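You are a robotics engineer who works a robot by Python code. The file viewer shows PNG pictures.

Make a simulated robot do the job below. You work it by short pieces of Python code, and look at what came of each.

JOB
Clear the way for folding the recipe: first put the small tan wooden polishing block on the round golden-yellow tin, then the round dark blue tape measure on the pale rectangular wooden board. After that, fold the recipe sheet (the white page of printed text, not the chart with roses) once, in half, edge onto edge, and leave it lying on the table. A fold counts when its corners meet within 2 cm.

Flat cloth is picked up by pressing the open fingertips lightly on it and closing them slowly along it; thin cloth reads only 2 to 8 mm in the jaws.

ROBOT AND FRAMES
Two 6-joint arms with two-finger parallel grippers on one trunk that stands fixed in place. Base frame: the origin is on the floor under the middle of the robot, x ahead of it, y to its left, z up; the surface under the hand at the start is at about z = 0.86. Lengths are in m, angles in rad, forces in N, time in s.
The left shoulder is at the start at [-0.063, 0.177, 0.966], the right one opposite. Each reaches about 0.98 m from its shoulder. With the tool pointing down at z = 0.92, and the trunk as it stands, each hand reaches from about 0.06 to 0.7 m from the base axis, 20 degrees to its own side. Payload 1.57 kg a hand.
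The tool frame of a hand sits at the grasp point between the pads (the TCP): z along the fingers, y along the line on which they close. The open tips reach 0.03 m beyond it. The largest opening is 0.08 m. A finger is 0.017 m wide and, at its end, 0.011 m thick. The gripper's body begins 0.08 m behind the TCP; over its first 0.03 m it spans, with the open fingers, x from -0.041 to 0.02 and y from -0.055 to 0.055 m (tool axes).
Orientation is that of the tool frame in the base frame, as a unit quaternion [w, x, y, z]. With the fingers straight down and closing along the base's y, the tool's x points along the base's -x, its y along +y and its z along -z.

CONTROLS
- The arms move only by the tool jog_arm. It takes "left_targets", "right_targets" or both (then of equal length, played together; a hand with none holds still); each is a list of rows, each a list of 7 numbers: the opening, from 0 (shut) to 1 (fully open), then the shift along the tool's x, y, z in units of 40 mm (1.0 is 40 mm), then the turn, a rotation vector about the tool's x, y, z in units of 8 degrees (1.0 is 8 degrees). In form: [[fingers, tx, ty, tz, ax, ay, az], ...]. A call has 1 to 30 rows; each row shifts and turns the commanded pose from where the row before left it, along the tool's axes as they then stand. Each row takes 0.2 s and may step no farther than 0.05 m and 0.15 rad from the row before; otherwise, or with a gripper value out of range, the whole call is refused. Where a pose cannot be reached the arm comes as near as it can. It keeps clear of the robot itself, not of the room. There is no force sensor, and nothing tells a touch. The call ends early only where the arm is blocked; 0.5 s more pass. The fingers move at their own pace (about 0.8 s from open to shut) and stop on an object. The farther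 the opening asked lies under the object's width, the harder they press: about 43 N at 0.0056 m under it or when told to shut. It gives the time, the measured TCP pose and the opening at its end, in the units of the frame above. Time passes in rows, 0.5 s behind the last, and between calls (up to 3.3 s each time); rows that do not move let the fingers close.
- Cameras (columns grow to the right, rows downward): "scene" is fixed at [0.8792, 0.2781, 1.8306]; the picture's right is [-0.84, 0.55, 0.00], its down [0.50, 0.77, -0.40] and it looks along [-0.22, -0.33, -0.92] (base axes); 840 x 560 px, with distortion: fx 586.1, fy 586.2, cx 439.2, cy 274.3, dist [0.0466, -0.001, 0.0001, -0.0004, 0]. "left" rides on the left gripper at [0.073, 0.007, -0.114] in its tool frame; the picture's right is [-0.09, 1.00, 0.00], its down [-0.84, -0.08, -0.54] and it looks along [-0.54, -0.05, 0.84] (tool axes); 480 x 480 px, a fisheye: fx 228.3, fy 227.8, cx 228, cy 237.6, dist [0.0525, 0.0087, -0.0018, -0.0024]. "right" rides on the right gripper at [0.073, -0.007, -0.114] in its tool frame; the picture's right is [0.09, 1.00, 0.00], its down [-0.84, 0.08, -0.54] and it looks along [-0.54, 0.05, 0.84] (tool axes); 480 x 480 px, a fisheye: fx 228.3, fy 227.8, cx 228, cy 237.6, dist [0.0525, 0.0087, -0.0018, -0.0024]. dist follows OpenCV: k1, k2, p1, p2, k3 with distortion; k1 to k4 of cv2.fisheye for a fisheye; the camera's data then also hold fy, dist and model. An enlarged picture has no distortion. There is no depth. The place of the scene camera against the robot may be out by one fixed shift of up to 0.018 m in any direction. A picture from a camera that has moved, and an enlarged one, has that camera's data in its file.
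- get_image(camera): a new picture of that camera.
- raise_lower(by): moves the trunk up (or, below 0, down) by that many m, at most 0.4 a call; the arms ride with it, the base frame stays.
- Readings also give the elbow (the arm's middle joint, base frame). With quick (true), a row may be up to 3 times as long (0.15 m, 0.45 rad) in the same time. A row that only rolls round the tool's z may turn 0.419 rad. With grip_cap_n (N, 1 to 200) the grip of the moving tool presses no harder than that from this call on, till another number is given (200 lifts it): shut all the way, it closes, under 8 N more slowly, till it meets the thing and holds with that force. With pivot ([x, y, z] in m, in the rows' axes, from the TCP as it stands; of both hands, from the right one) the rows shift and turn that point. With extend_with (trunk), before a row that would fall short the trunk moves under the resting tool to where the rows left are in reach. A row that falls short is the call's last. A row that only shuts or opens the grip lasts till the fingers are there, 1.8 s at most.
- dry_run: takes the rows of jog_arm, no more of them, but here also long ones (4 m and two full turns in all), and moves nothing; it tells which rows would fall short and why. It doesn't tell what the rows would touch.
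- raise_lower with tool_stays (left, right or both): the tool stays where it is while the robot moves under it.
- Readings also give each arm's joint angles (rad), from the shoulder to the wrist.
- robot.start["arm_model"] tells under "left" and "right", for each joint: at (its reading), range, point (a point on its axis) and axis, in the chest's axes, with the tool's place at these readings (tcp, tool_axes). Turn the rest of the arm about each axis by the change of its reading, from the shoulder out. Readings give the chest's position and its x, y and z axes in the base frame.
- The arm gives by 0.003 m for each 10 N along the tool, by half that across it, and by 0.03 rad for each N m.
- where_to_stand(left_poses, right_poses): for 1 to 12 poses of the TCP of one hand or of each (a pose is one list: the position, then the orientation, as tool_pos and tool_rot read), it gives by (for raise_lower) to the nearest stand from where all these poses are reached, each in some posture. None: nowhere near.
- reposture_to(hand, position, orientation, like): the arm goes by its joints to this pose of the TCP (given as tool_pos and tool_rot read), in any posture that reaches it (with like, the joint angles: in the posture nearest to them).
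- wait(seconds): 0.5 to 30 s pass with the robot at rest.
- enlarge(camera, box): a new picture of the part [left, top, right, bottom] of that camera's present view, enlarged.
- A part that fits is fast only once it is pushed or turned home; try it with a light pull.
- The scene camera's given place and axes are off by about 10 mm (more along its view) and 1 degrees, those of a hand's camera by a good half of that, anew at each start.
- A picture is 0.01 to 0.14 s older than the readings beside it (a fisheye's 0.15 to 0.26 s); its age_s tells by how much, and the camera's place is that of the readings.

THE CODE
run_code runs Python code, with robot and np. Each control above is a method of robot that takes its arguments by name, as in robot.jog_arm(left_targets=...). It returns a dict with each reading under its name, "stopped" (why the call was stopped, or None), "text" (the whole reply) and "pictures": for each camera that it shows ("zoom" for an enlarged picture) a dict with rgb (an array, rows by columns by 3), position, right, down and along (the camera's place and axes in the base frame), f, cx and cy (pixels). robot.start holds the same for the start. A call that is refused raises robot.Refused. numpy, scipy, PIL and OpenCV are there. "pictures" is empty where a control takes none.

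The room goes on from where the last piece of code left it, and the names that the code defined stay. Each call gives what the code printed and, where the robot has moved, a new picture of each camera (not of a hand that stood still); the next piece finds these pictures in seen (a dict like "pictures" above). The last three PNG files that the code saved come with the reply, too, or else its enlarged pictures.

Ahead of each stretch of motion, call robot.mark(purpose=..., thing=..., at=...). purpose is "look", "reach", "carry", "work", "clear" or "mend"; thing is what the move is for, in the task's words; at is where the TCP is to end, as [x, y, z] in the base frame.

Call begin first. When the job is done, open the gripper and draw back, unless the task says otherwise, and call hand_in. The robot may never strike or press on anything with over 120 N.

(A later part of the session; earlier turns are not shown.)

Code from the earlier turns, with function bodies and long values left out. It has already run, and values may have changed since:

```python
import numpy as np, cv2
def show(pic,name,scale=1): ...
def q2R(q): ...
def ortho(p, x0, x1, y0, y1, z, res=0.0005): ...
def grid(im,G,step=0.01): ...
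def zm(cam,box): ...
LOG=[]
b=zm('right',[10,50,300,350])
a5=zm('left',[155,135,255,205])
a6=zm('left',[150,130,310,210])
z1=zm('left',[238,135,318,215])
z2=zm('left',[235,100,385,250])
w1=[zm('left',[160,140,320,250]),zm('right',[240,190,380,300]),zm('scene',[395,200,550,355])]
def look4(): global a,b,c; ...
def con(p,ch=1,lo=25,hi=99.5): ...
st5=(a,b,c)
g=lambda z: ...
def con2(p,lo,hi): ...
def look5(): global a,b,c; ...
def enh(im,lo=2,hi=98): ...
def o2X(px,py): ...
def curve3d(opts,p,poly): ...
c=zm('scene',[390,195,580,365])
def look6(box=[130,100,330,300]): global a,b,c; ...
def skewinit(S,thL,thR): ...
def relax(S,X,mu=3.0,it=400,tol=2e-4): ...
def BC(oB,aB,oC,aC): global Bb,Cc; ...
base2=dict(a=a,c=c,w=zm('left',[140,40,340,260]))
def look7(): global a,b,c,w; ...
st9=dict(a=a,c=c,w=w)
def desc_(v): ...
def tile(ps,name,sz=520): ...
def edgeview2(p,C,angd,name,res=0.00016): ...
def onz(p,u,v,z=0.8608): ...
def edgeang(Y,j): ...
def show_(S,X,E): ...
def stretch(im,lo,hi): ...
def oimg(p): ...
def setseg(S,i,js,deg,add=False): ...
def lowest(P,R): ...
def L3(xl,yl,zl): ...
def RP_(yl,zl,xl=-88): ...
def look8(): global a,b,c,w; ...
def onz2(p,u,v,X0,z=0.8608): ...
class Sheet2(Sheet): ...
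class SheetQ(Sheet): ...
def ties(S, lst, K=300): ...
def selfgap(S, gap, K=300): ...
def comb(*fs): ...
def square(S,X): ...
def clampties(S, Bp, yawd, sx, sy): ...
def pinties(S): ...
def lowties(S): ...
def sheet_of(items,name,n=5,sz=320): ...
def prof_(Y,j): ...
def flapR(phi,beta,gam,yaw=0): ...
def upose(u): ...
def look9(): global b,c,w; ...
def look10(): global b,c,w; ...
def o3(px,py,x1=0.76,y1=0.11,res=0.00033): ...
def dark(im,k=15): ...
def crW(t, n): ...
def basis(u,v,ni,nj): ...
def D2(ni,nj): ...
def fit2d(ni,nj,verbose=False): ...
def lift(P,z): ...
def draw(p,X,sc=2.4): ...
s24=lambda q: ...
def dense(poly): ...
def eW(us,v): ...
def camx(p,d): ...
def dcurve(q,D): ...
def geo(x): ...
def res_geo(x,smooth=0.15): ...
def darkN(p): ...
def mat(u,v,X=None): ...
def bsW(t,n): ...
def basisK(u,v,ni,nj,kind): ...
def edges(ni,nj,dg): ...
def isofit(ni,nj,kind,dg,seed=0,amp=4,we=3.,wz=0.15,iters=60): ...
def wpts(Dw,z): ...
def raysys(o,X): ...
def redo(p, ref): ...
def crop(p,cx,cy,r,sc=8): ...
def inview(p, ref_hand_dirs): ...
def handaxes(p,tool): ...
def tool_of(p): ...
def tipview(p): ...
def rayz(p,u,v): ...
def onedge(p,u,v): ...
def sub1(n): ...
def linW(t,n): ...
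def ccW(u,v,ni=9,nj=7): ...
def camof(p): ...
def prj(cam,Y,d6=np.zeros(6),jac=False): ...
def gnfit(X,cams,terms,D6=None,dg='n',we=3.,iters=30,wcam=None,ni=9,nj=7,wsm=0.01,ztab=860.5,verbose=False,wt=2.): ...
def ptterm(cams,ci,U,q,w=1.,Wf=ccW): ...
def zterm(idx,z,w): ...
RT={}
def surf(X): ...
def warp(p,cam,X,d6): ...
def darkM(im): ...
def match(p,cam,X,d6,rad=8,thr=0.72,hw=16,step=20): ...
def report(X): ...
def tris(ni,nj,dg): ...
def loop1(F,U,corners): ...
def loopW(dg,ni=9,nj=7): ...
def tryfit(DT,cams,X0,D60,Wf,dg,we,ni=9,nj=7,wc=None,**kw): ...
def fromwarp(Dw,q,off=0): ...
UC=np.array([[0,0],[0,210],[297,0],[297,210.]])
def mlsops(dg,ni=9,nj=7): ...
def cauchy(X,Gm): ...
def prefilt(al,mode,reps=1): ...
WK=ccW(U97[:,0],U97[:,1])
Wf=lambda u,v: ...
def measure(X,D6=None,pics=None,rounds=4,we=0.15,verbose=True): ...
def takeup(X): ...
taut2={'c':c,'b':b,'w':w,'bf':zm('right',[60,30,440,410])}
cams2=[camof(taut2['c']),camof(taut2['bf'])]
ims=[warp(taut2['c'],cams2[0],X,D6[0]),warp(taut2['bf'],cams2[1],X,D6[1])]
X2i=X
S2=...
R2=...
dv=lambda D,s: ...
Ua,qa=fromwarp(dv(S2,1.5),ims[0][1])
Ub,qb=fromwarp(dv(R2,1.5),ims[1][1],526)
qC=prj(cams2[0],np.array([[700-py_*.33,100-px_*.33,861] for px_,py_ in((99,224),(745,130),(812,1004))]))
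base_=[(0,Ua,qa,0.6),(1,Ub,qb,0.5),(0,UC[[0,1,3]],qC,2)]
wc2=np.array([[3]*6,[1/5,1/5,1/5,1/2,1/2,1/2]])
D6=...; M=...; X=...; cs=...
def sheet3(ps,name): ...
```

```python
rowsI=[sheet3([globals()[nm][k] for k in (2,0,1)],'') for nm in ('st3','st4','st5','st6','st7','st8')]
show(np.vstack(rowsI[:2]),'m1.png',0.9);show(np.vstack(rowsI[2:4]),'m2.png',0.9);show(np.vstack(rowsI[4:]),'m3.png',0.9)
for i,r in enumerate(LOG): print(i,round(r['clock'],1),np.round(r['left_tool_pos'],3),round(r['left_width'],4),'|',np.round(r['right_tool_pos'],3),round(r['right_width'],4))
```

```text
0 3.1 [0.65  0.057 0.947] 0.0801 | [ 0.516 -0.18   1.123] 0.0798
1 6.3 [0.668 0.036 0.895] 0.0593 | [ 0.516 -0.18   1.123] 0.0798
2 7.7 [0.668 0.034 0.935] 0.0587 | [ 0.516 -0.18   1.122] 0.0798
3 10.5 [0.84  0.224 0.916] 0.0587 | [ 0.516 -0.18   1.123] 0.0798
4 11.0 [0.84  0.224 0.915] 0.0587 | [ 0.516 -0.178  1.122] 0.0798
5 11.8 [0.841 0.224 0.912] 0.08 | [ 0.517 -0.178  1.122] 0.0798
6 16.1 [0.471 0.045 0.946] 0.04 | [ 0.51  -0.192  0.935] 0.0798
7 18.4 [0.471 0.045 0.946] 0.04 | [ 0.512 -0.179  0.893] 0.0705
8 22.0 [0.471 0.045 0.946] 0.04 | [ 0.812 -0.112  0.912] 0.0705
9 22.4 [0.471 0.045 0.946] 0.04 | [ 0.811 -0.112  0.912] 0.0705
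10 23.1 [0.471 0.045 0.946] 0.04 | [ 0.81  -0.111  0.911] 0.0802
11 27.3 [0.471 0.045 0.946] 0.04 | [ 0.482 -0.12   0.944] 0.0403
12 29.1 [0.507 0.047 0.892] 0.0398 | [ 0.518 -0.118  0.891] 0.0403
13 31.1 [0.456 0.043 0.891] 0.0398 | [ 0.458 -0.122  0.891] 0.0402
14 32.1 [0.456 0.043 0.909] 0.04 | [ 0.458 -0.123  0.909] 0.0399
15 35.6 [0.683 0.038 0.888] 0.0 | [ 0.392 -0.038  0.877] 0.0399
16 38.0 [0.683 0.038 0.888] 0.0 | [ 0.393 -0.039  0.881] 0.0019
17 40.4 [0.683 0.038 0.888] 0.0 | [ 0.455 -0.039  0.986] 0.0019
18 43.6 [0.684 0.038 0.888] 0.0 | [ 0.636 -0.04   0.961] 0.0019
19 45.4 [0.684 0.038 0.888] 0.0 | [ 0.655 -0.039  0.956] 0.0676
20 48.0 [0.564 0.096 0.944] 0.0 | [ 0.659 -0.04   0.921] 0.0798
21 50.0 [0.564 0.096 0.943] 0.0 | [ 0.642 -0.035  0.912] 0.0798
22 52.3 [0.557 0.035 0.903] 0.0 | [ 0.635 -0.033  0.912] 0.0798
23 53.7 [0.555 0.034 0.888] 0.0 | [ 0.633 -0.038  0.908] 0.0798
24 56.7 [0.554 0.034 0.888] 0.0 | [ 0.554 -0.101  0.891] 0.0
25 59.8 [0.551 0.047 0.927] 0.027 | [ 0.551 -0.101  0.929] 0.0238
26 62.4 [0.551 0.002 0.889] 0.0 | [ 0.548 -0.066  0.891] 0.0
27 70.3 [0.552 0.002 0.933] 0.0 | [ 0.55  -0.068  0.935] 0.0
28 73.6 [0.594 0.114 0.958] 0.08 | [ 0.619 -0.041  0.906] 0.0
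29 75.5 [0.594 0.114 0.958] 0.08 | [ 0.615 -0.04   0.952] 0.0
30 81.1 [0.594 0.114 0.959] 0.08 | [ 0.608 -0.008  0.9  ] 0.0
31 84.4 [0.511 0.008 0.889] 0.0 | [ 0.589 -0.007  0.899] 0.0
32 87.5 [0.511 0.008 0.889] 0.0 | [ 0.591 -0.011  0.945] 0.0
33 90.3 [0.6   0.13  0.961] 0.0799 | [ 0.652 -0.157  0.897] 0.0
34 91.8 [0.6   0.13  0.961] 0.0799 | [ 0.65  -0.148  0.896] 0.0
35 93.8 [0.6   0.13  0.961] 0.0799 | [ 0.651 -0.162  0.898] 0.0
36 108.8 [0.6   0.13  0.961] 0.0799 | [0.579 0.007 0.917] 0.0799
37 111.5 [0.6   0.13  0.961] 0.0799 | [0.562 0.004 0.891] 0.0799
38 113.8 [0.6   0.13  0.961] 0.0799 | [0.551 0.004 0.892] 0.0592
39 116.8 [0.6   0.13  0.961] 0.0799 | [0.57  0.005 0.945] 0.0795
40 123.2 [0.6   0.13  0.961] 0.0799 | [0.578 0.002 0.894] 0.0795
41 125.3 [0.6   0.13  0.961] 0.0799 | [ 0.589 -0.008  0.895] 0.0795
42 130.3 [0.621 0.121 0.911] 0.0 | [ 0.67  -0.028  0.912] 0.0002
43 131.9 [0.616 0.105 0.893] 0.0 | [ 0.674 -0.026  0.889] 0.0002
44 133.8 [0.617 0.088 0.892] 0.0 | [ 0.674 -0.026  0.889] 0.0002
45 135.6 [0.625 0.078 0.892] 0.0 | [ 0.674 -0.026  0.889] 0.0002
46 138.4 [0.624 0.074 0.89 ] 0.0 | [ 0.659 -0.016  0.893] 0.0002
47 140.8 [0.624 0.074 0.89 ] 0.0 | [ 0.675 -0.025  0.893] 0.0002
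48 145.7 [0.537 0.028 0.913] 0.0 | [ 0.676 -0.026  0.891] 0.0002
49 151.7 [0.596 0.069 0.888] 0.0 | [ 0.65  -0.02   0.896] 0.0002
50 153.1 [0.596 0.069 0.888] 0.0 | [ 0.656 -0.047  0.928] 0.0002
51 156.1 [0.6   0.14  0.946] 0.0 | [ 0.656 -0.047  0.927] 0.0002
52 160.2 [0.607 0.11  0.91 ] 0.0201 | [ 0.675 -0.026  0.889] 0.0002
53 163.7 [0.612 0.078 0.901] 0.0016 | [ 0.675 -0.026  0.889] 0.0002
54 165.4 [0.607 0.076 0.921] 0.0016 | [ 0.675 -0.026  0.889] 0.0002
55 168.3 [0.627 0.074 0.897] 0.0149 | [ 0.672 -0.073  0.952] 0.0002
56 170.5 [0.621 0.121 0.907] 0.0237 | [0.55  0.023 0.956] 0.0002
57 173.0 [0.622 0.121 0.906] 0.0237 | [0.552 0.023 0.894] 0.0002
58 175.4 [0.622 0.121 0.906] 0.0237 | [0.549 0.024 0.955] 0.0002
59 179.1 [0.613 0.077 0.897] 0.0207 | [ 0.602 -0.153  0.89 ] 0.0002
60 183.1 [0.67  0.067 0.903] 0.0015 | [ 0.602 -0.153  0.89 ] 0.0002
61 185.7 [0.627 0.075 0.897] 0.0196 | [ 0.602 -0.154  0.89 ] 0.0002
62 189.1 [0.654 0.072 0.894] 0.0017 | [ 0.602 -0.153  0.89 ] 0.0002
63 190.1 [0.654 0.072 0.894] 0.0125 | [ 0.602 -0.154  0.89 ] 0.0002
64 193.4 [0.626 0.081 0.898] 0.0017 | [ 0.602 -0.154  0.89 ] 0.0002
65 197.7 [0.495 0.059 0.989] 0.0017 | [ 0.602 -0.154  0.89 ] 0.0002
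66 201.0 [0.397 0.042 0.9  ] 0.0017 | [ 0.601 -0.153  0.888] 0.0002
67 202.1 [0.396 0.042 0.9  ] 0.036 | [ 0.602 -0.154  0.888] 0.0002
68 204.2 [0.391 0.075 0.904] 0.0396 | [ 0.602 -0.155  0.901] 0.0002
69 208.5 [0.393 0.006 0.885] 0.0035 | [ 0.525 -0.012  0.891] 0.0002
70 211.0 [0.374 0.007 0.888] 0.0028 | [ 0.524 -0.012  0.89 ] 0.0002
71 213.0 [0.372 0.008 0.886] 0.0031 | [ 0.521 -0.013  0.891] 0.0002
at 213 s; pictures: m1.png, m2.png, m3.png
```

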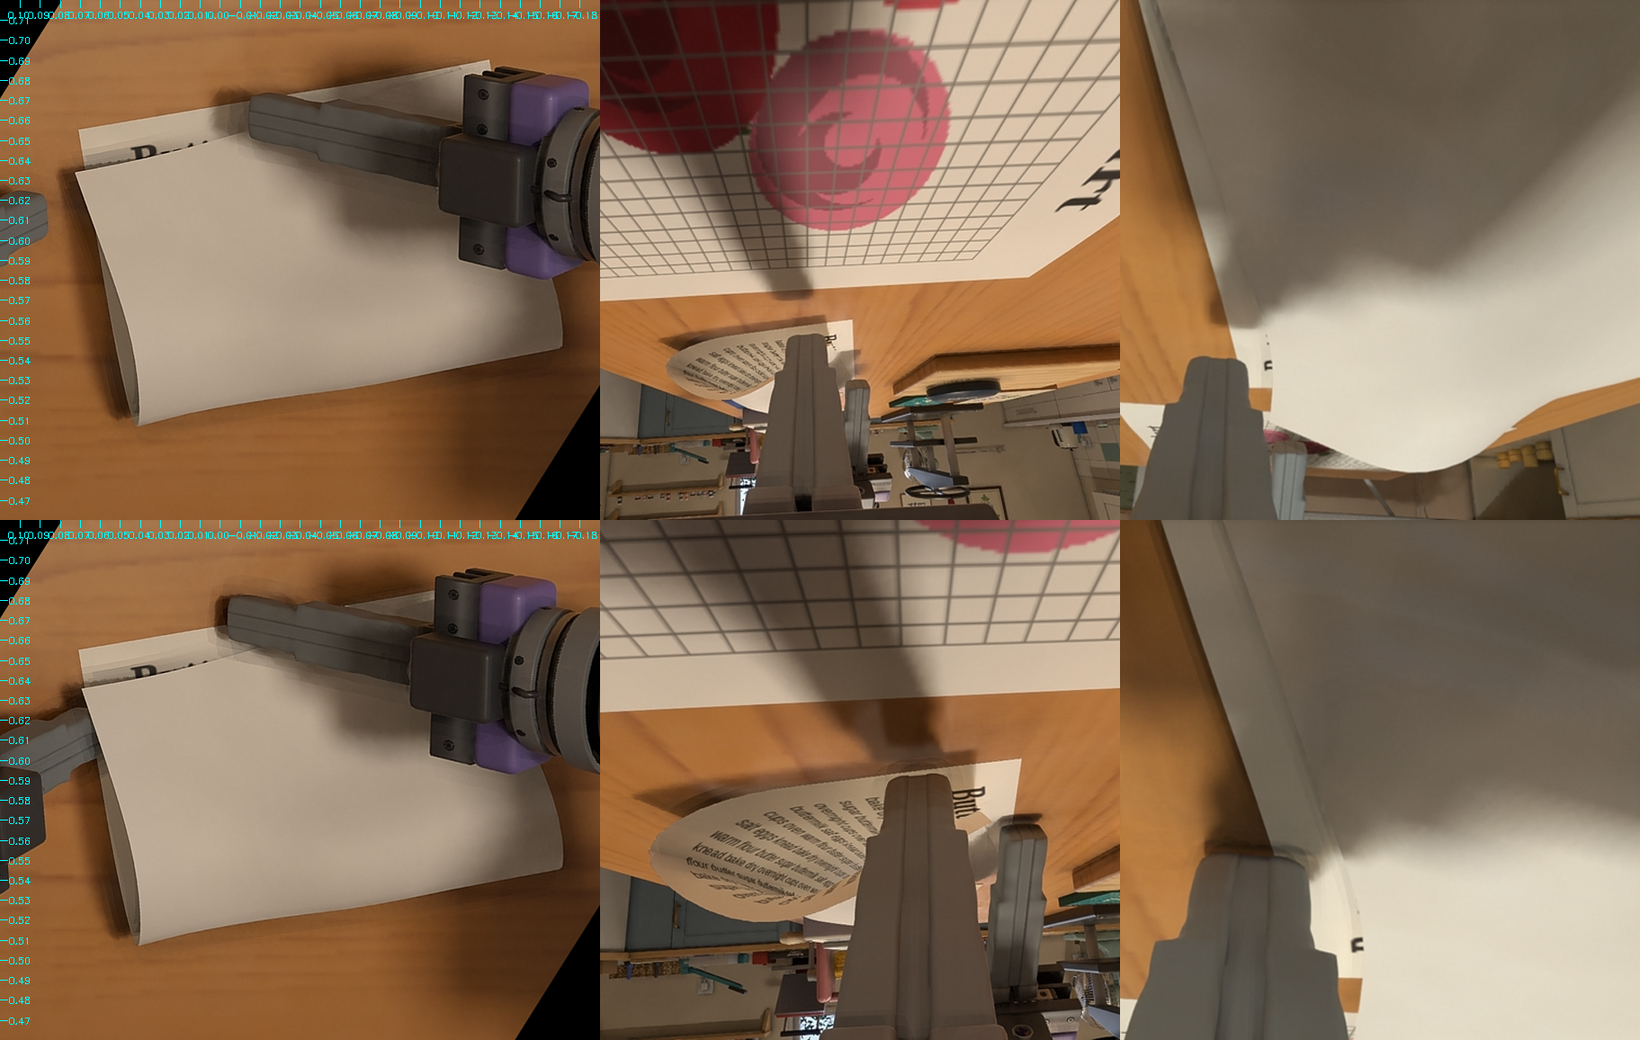

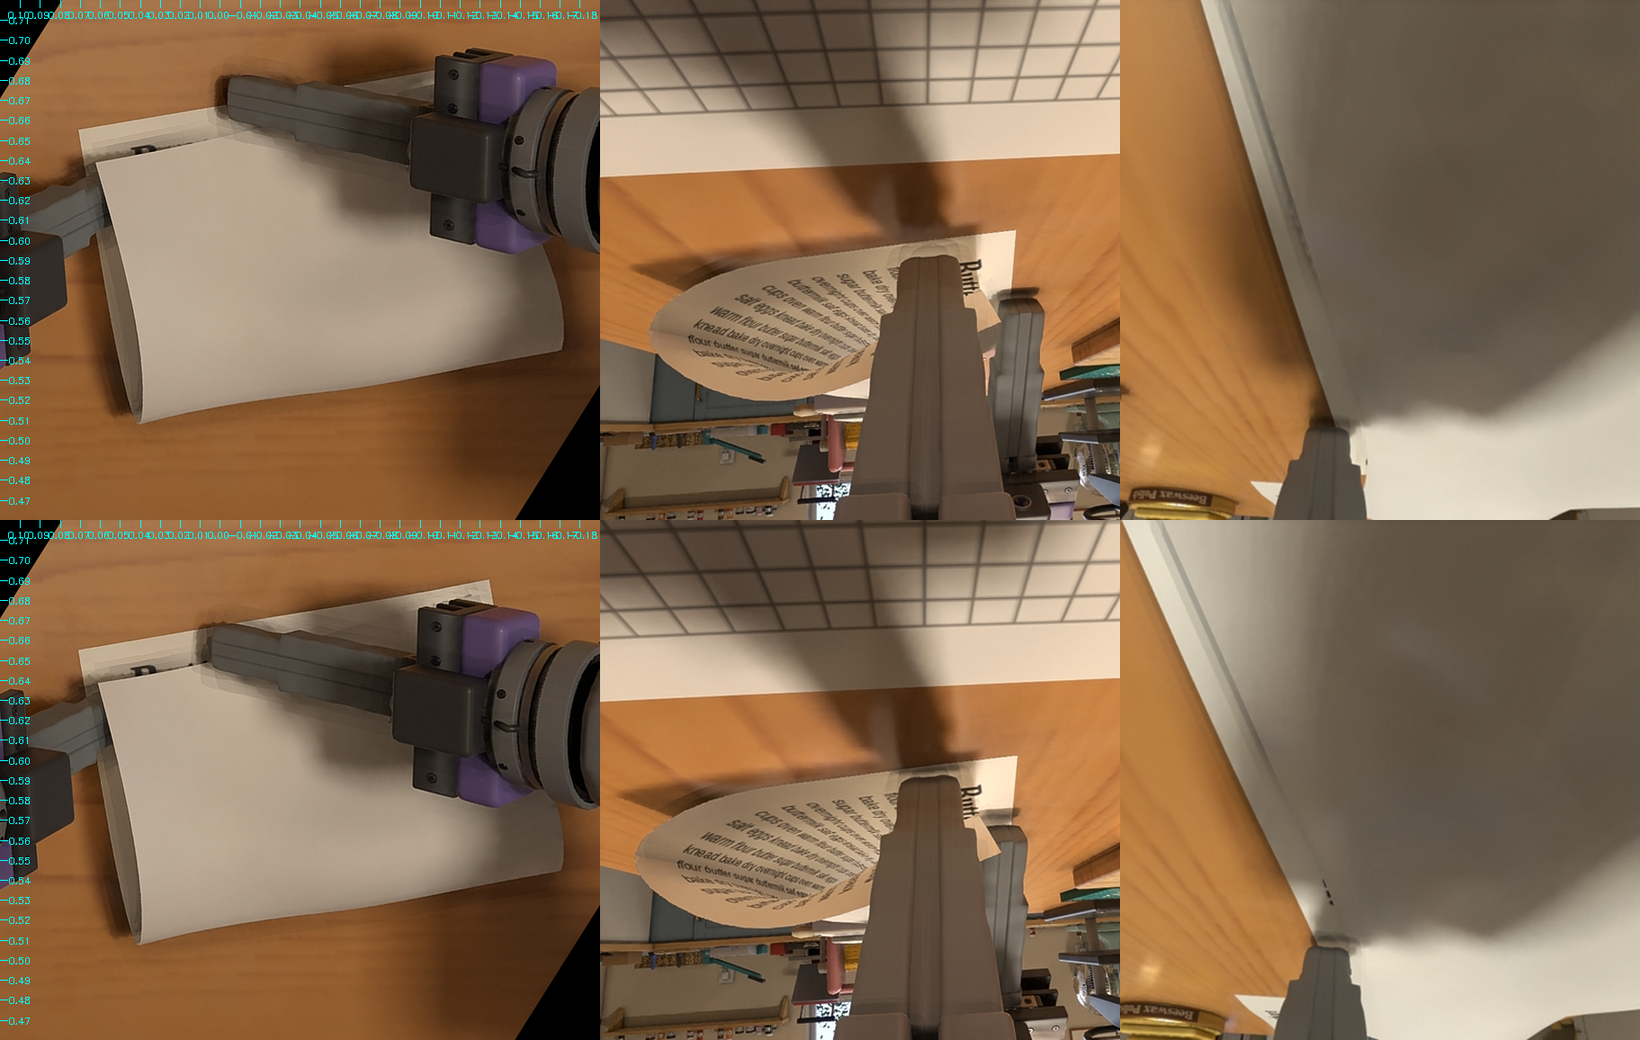

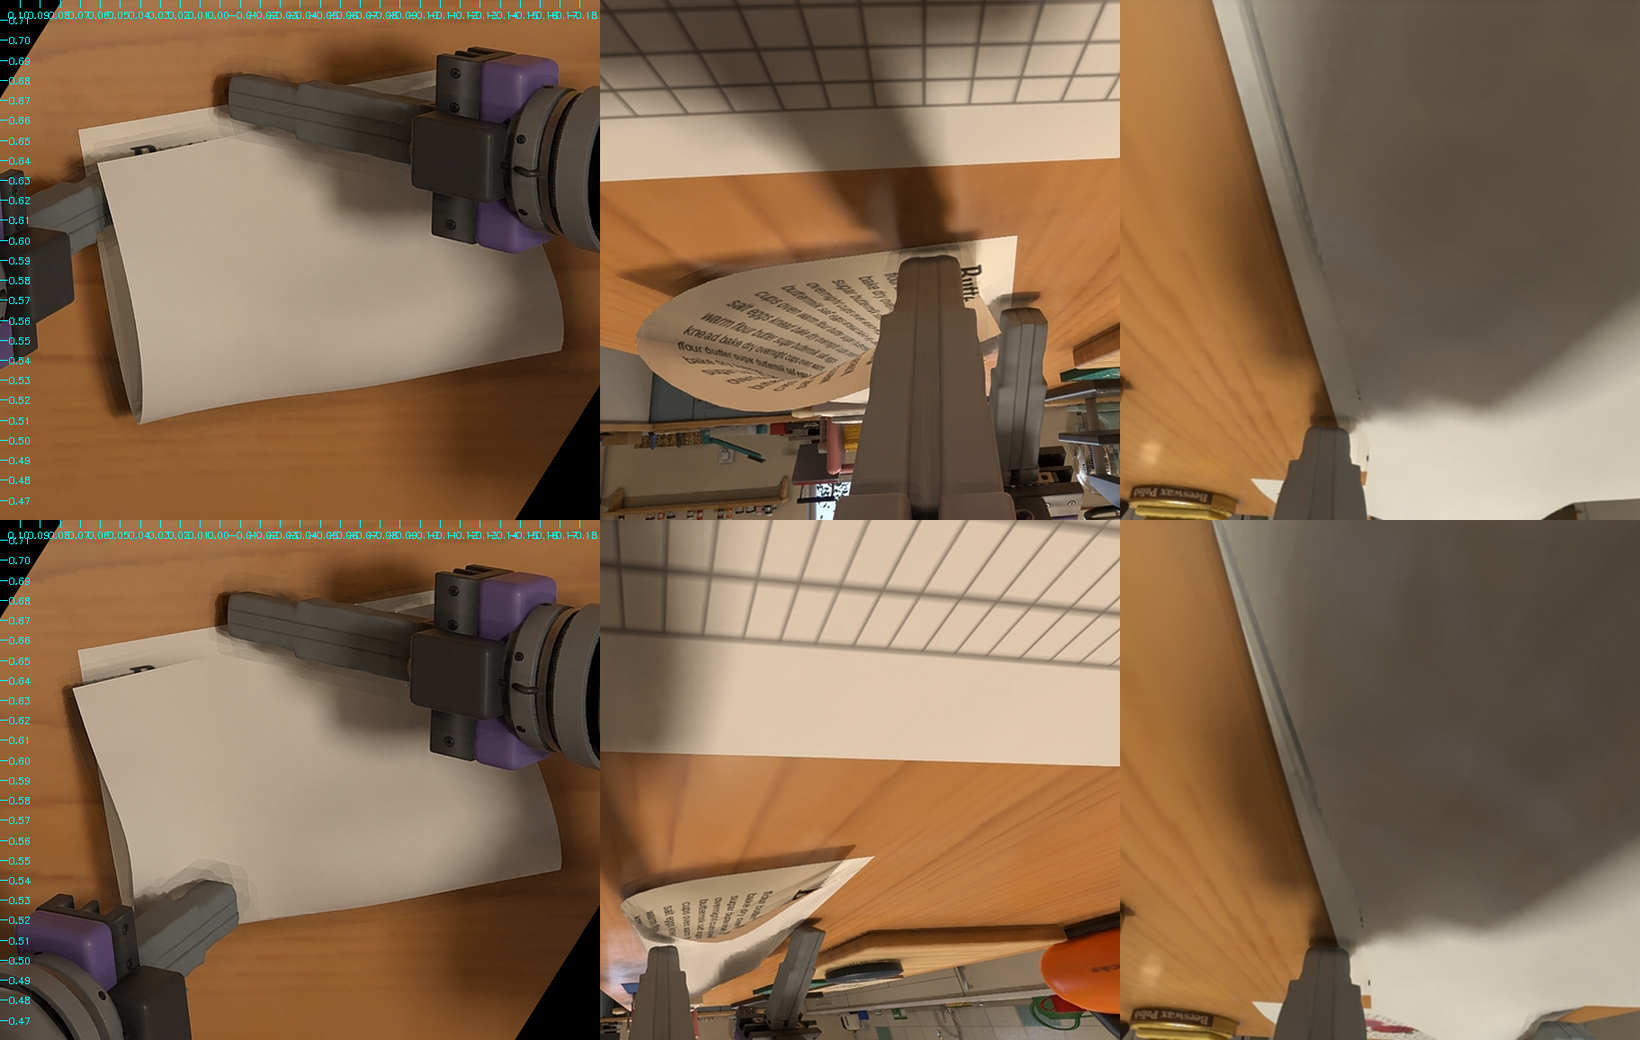

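```python
rowsI=[sheet3([globals()[nm][k] for k in (2,0,1)],'') for nm in ('pre','w1','pin1','st2','prs')]
show(np.vstack(rowsI[:2]),'m1.png',0.9);show(np.vstack(rowsI[2:4]),'m2.png',0.9);show(np.vstack(rowsI[4:]),'m3.png',0.9)
for i in range(35,42): r=LOG[i];print(i,np.round(r['right_tool_pos'],4),q2R(r['right_tool_rot']).round(2).tolist(),r['right_width'])
```

```text
35 [ 0.6506 -0.1621  0.8981] [[0.0, -1.0, 0.0], [-1.0, 0.0, 0.0], [-0.0, -0.0, -1.0]] 0.0
36 [0.5786 0.0067 0.9168] [[0.09, -1.0, -0.0], [-1.0, -0.09, 0.0], [-0.0, -0.0, -1.0]] 0.0799
37 [0.5616 0.0044 0.8907] [[0.09, -1.0, -0.0], [-1.0, -0.09, 0.0], [-0.0, -0.0, -1.0]] 0.0799
38 [0.5507 0.0038 0.8921] [[0.09, -1.0, 0.0], [-1.0, -0.09, 0.0], [-0.0, -0.0, -1.0]] 0.0592
39 [0.5705 0.0054 0.9453] [[0.09, -1.0, -0.0], [-1.0, -0.09, 0.0], [-0.0, -0.0, -1.0]] 0.0795
40 [0.5779 0.0015 0.8941] [[0.09, -1.0, -0.0], [-1.0, -0.09, 0.0], [-0.0, -0.0, -1.0]] 0.0795
41 [ 0.5894 -0.0081  0.8954] [[0.09, -1.0, -0.0], [-1.0, -0.09, 0.0], [-0.0, -0.0, -1.0]] 0.0795
at 213 s; pictures: m1.png, m2.png, m3.png
```

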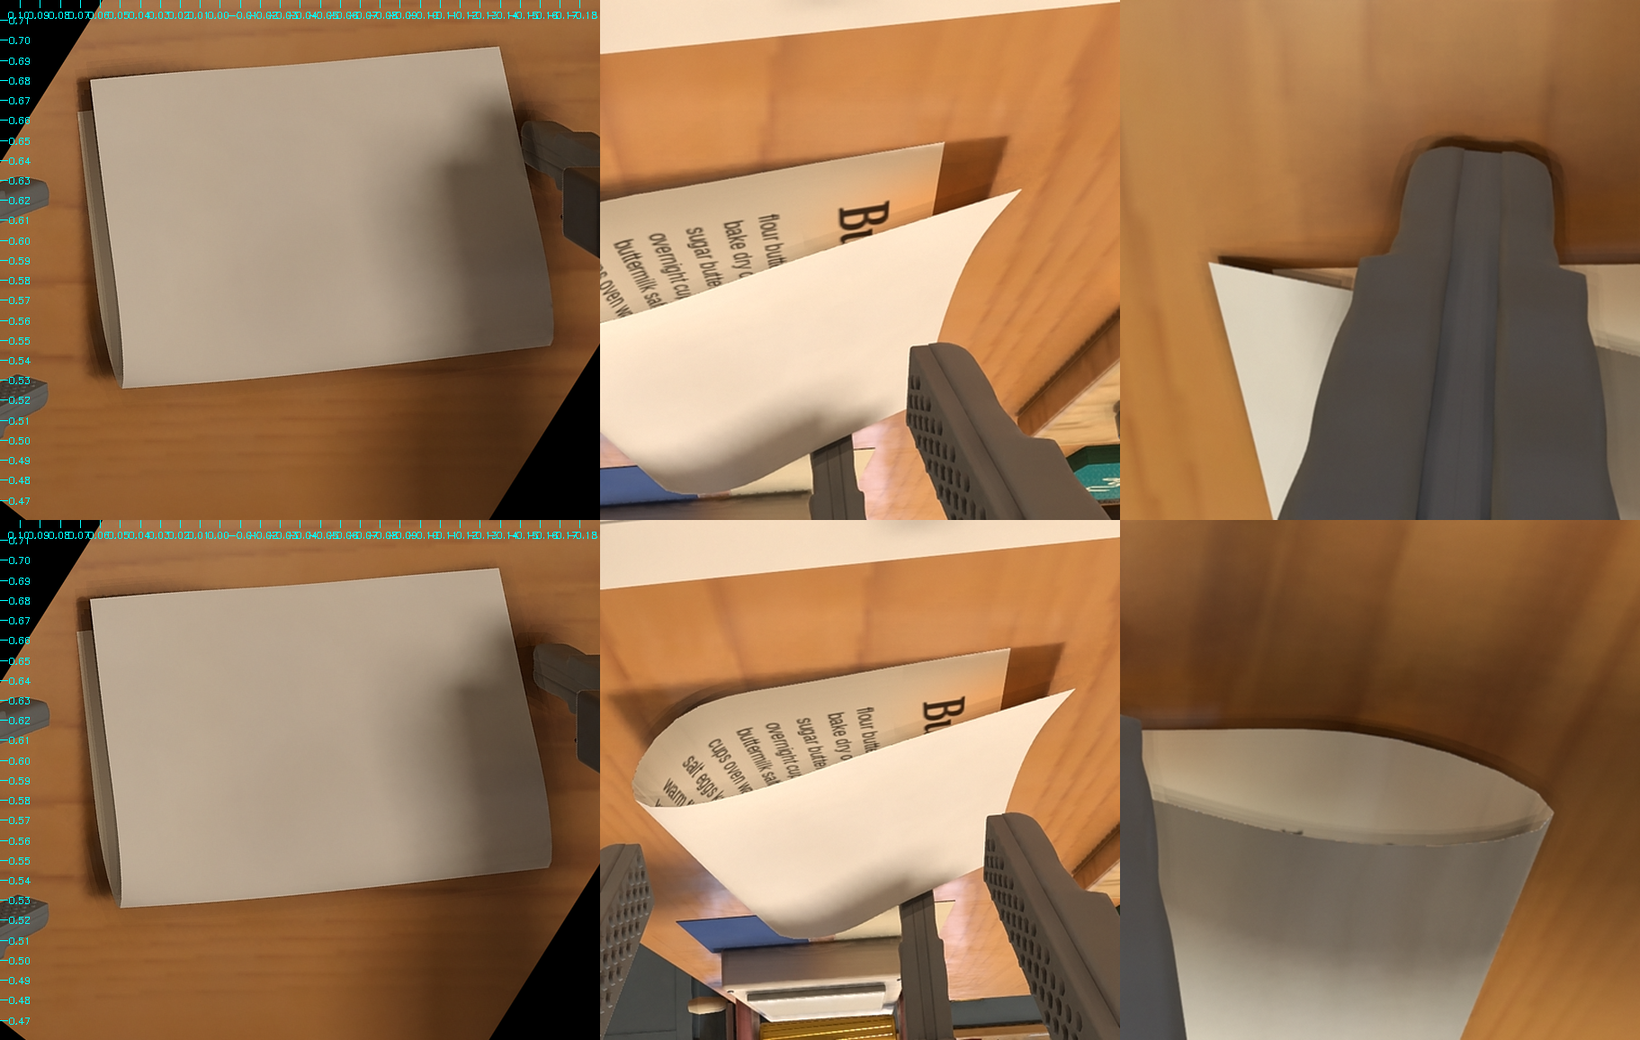

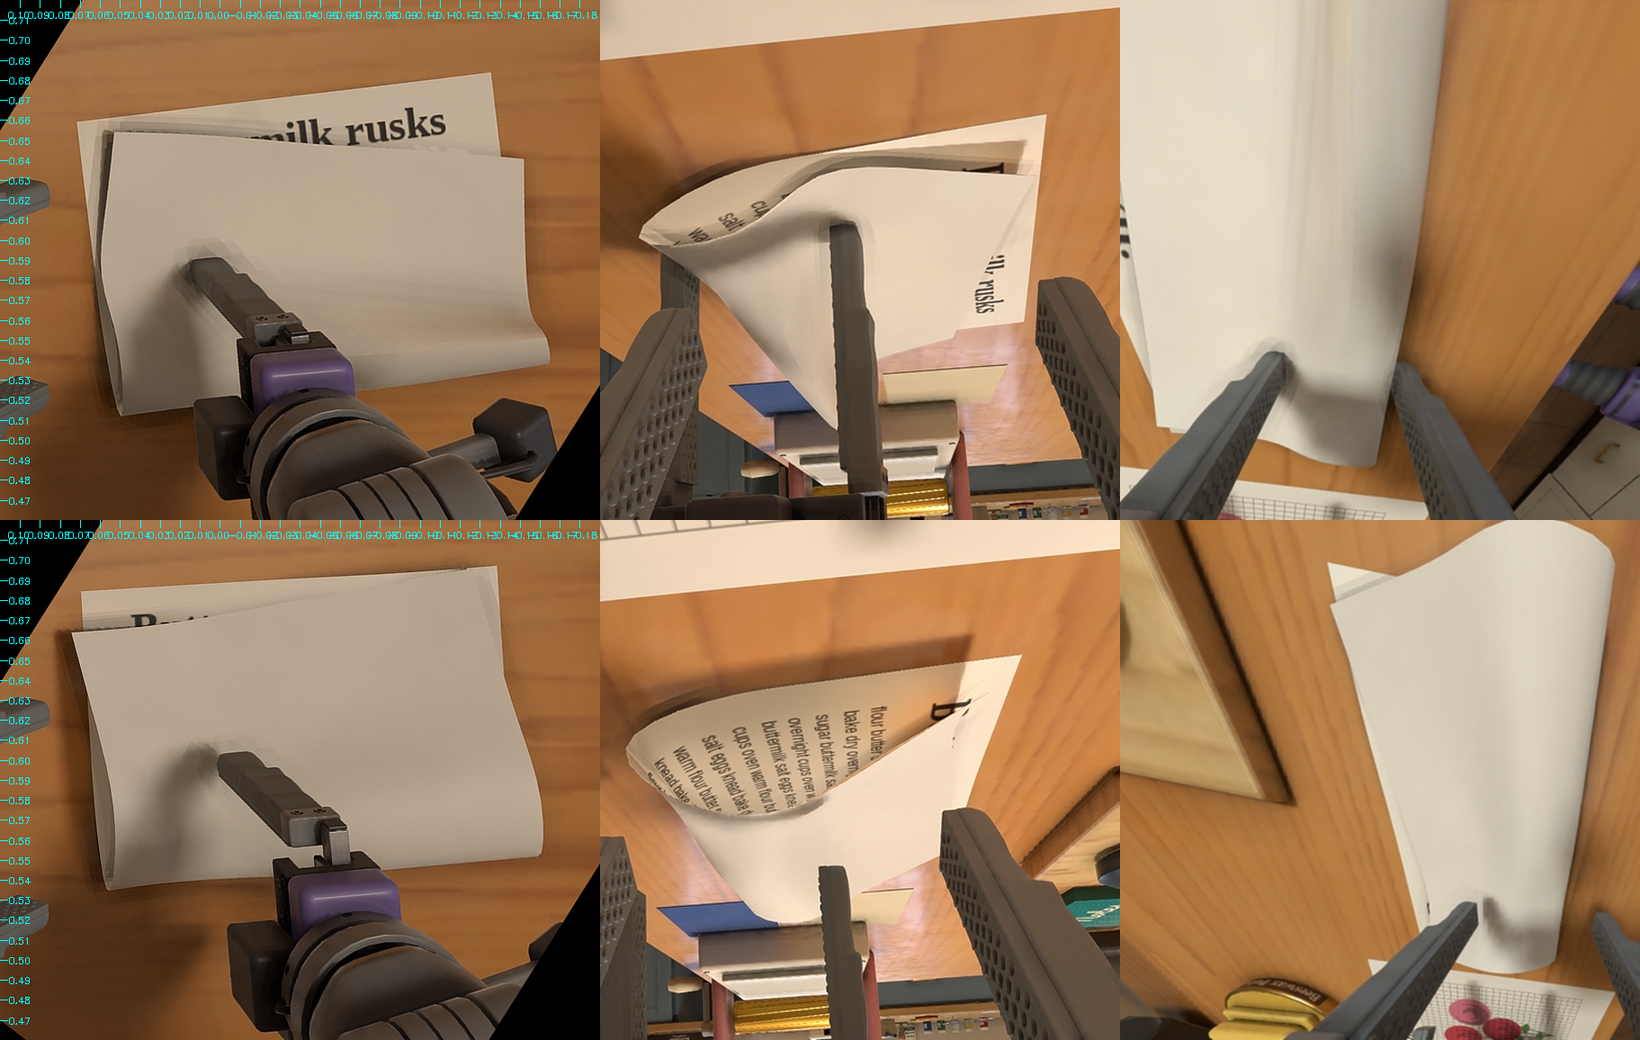

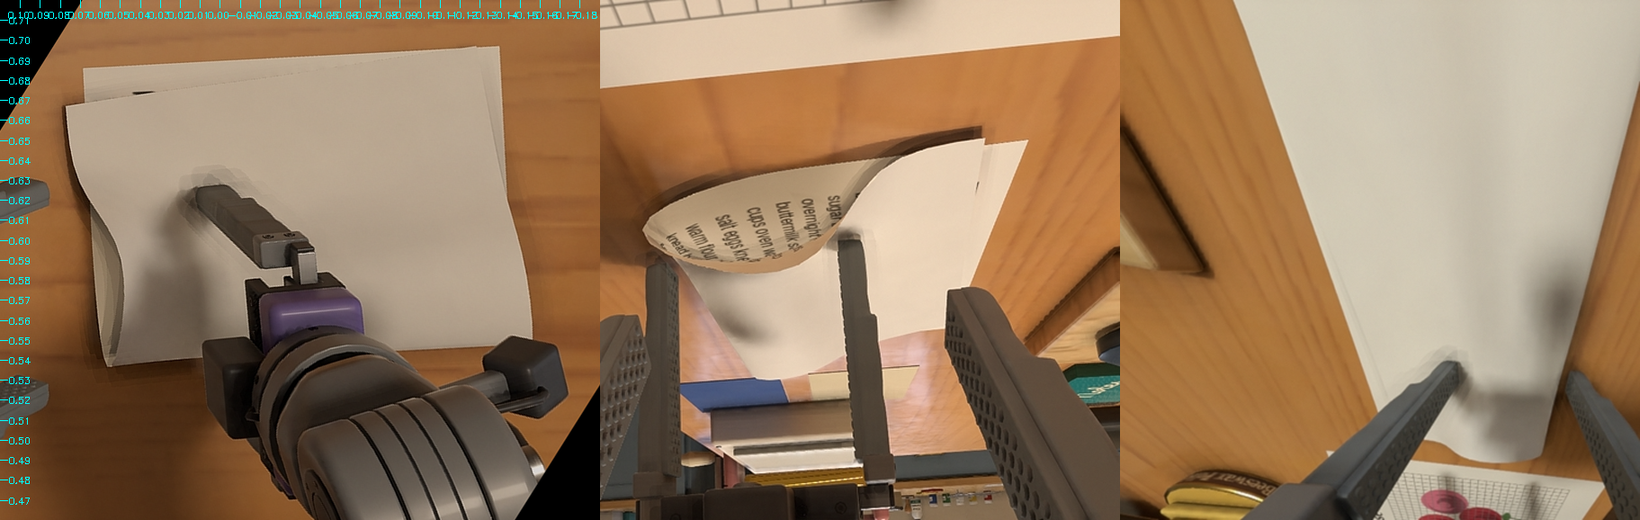

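```python
def cropz(p,x0,y0,x1,y1,out=640):
    im=p['rgb'].astype(np.uint8)[y0:y1,x0:x1];return cv2.resize(im,(out,int(out*(y1-y0)/(x1-x0))),interpolation=cv2.INTER_CUBIC)
i1=cropz(w1[1],300,190,420,310);i2=cropz(w1[0],15,170,135,290);i3=cropz(st9['w'],210,90,330,210);i4=cropz(st5[0],30,240,150,360)
show(np.vstack([np.hstack([i1,i2]),np.hstack([i3,i4])]),'m.png')
for k in ('z1','z2','zB','zL','zA','b_free','rz','lz','pa','p317','p332','p349','rf_','rz2','aL','bR','aL2','e1','e2','e3','zz','a3','a4','a5','a6','b5','pb','a_held','b_held','lf_','e0'):
    p=globals()[k];print(k,p.get('cam'),round(p['f']),np.round(p['position'],3).tolist(),end=' | ')
ks=['z1','z2','zB','zL','zA','b_free','rz','lz','pa','p317','p332','p349','rf_','rz2','aL','bR','aL2','e1','e2','e3','zz','a3','a4','a5','a6','b5','pb','a_held','b_held','lf_']
def lab(k):
    im=cv2.resize(globals()[k]['rgb'].astype(np.uint8),(300,300),interpolation=cv2.INTER_AREA);cv2.putText(im,k,(5,20),0,0.7,(255,0,0),2);return im
show(np.vstack([np.hstack([lab(k) for k in ks[i:i+6]]) for i in range(0,30,6)]),'m2.png')
```

```text
z1 left 1196 [0.518, 0.139, 0.92] | z2 left 550 [0.518, 0.139, 0.92] | zB left 233 [0.518, 0.139, 0.92] | zL left 534 [0.518, 0.139, 0.92] | zA left 186 [0.518, 0.139, 0.92] | b_free right 112 [0.599, -0.082, 1.059] | rz right 173 [0.599, -0.082, 1.059] | lz left 643 [0.518, 0.139, 0.92] | pa left 258 [0.558, 0.179, 0.962] | p317 left 258 [0.558, 0.179, 0.962] | p332 left 244 [0.558, 0.134, 0.969] | p349 left 514 [0.6, 0.245, 0.992] | rf_ right 228 [0.676, -0.157, 0.926] | rz2 right 388 [0.565, -0.067, 1.006] | aL left 573 [0.607, 0.262, 0.993] | bR right 183 [0.583, -0.066, 1.06] | aL2 left 573 [0.607, 0.262, 0.993] | e1 right 1027 [0.678, -0.156, 0.924] | e2 left 752 [0.528, 0.16, 0.944] | e3 right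 576 [0.678, -0.156, 0.924] | zz right 650 [0.676, -0.157, 0.926] | a3 left 760 [0.668, 0.17, 0.921] | a4 left 230 [0.558, 0.134, 0.969] | a5 left 1008 [0.6, 0.245, 0.992] | a6 left 618 [0.6, 0.245, 0.992] | b5 right 223 [0.556, -0.14, 1.048] | pb right 249 [0.559, -0.172, 1.044] | a_held left 204 [0.518, 0.139, 0.92] | b_held right 112 [0.596, -0.079, 1.013] | lf_ left 228 [0.668, 0.17, 0.921] | e0 left 898 [0.473, 0.118, 1.06] |
at 213 s; pictures: m.png, m2.png
```

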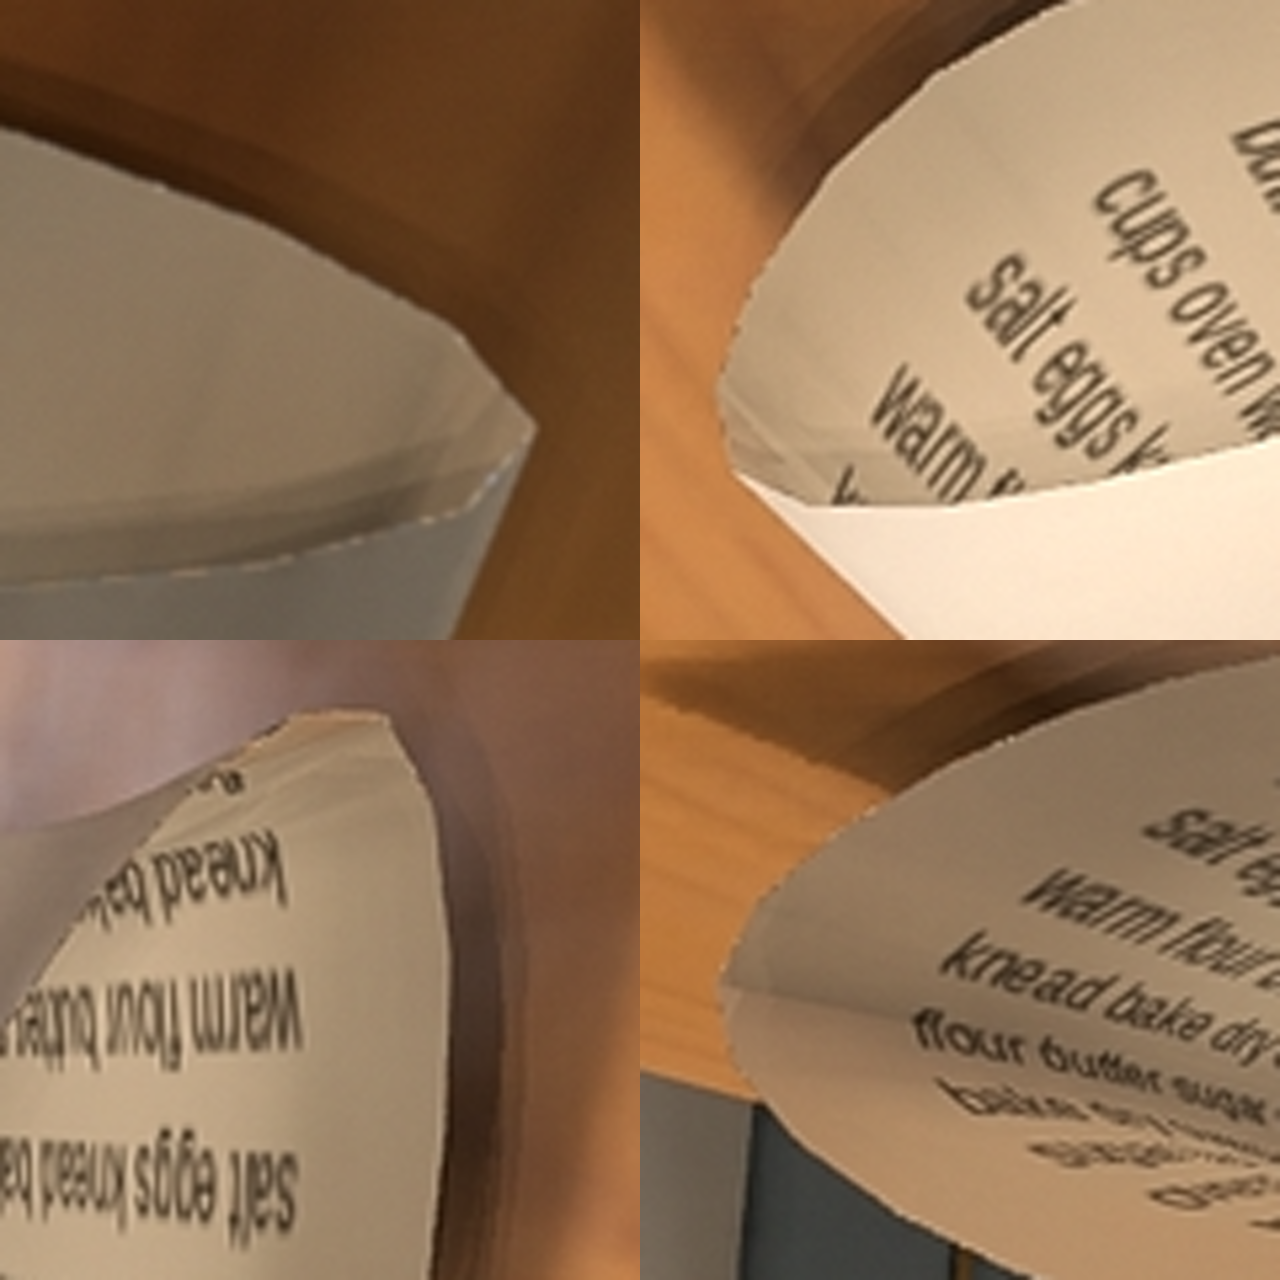

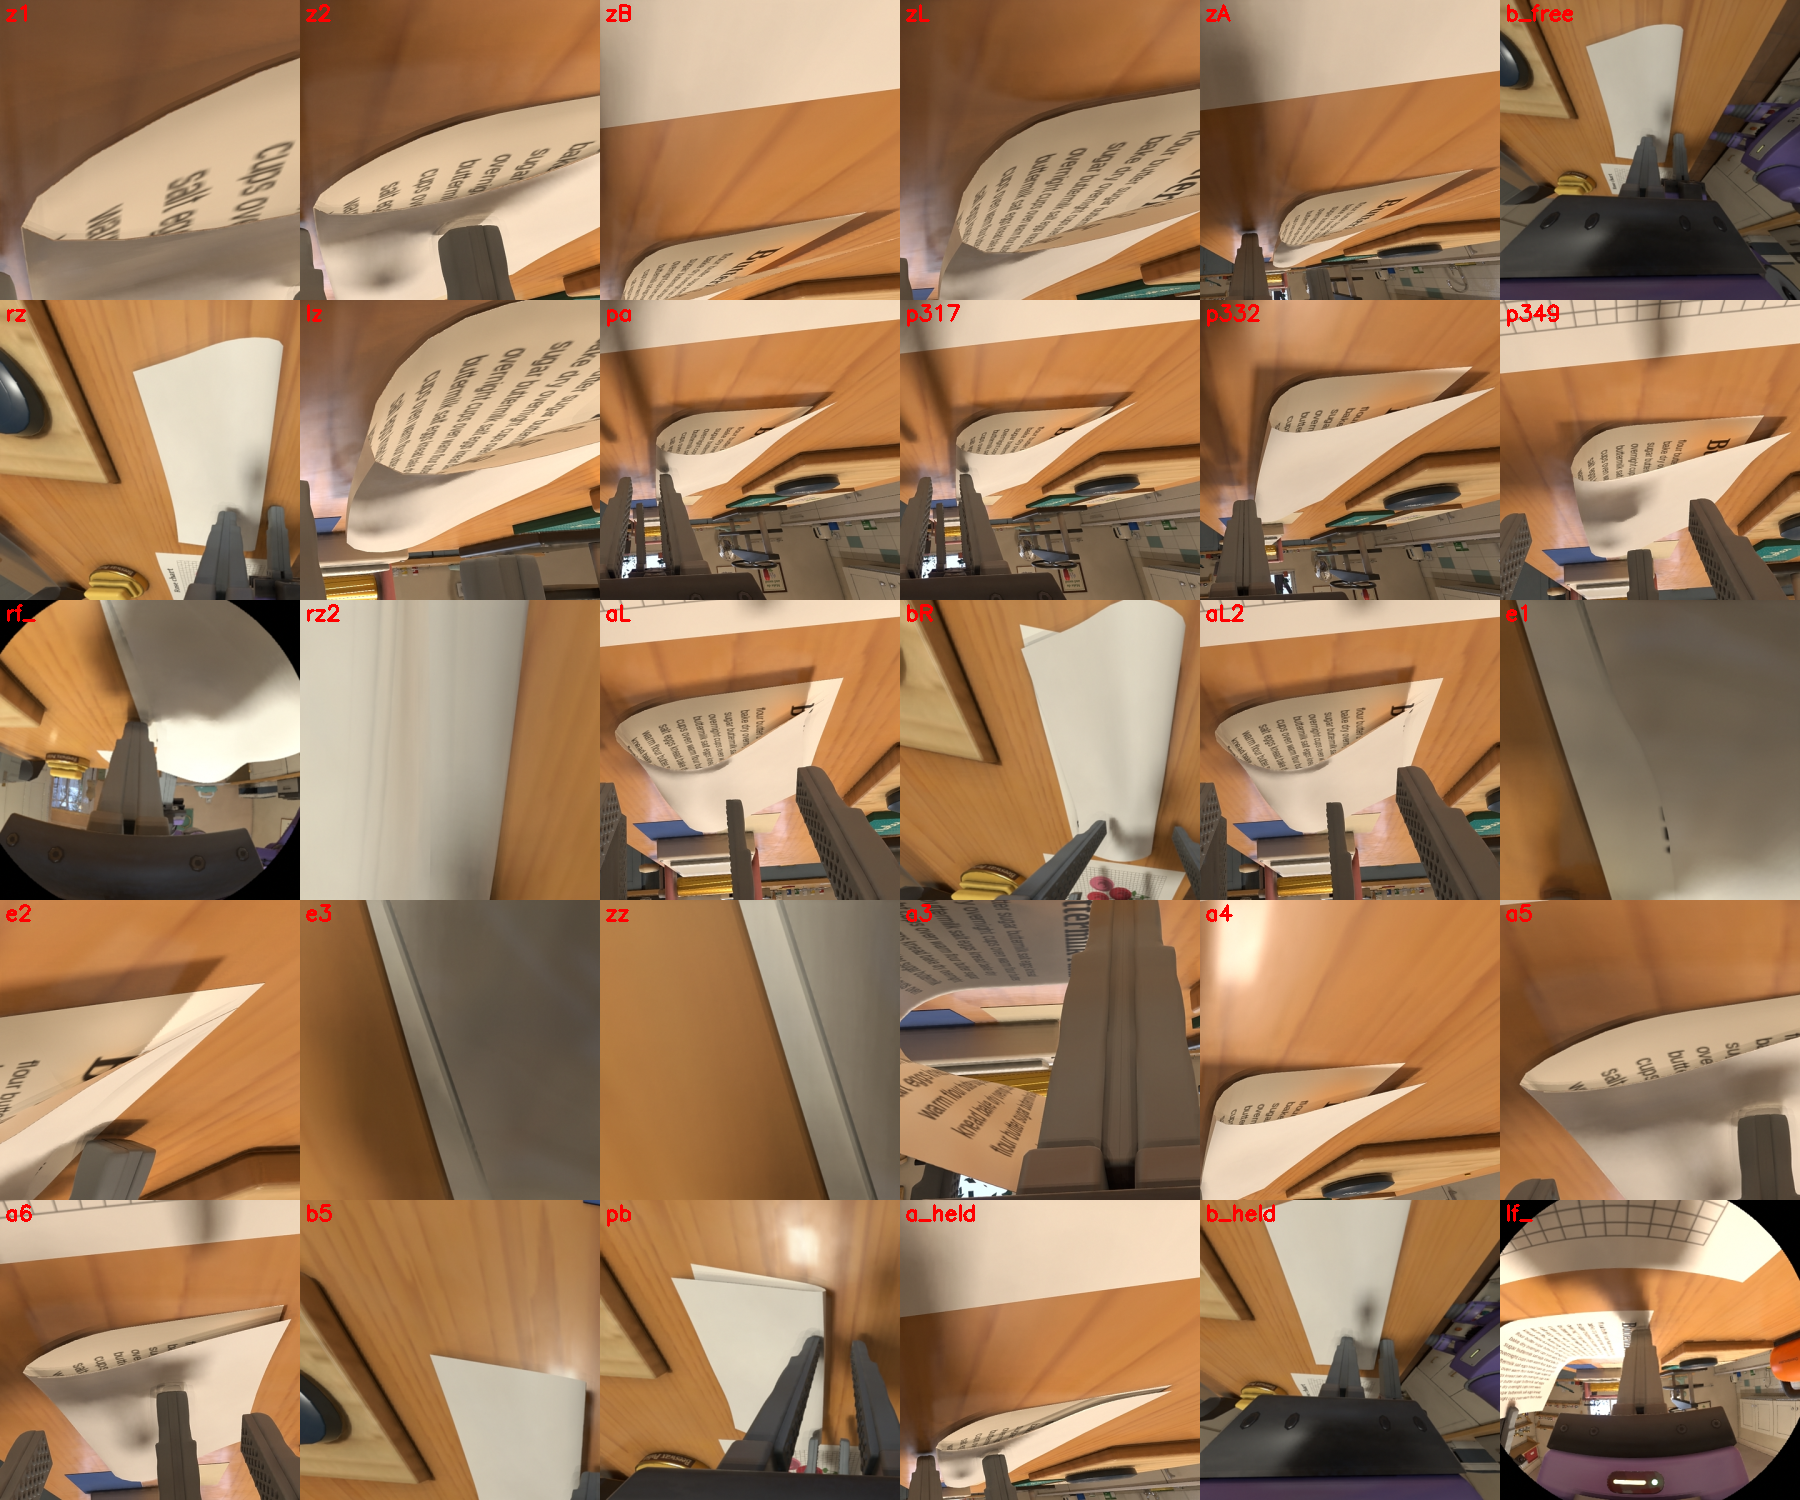

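```python
show(np.hstack([cv2.resize(p['rgb'].astype(np.uint8),(800,800),interpolation=cv2.INTER_CUBIC) for p in (z1,z2)]),'m1.png')
show(np.hstack([cv2.resize(p['rgb'].astype(np.uint8),(800,800),interpolation=cv2.INTER_CUBIC) for p in (a5,a6)]),'m2.png')
ims=[]
for k in ('c_held','c_free','c5','pc','c2','cc'):
    im=grid(*ortho(globals()[k],0.48,0.72,-0.19,0.11,0.861,0.0005));cv2.putText(im,k,(50,50),0,0.8,(255,0,0),2);ims.append(im)
show(np.vstack([np.hstack(ims[:3]),np.hstack(ims[3:])]),'m3.png')
```

```text
at 213 s; pictures: m1.png, m2.png, m3.png
```

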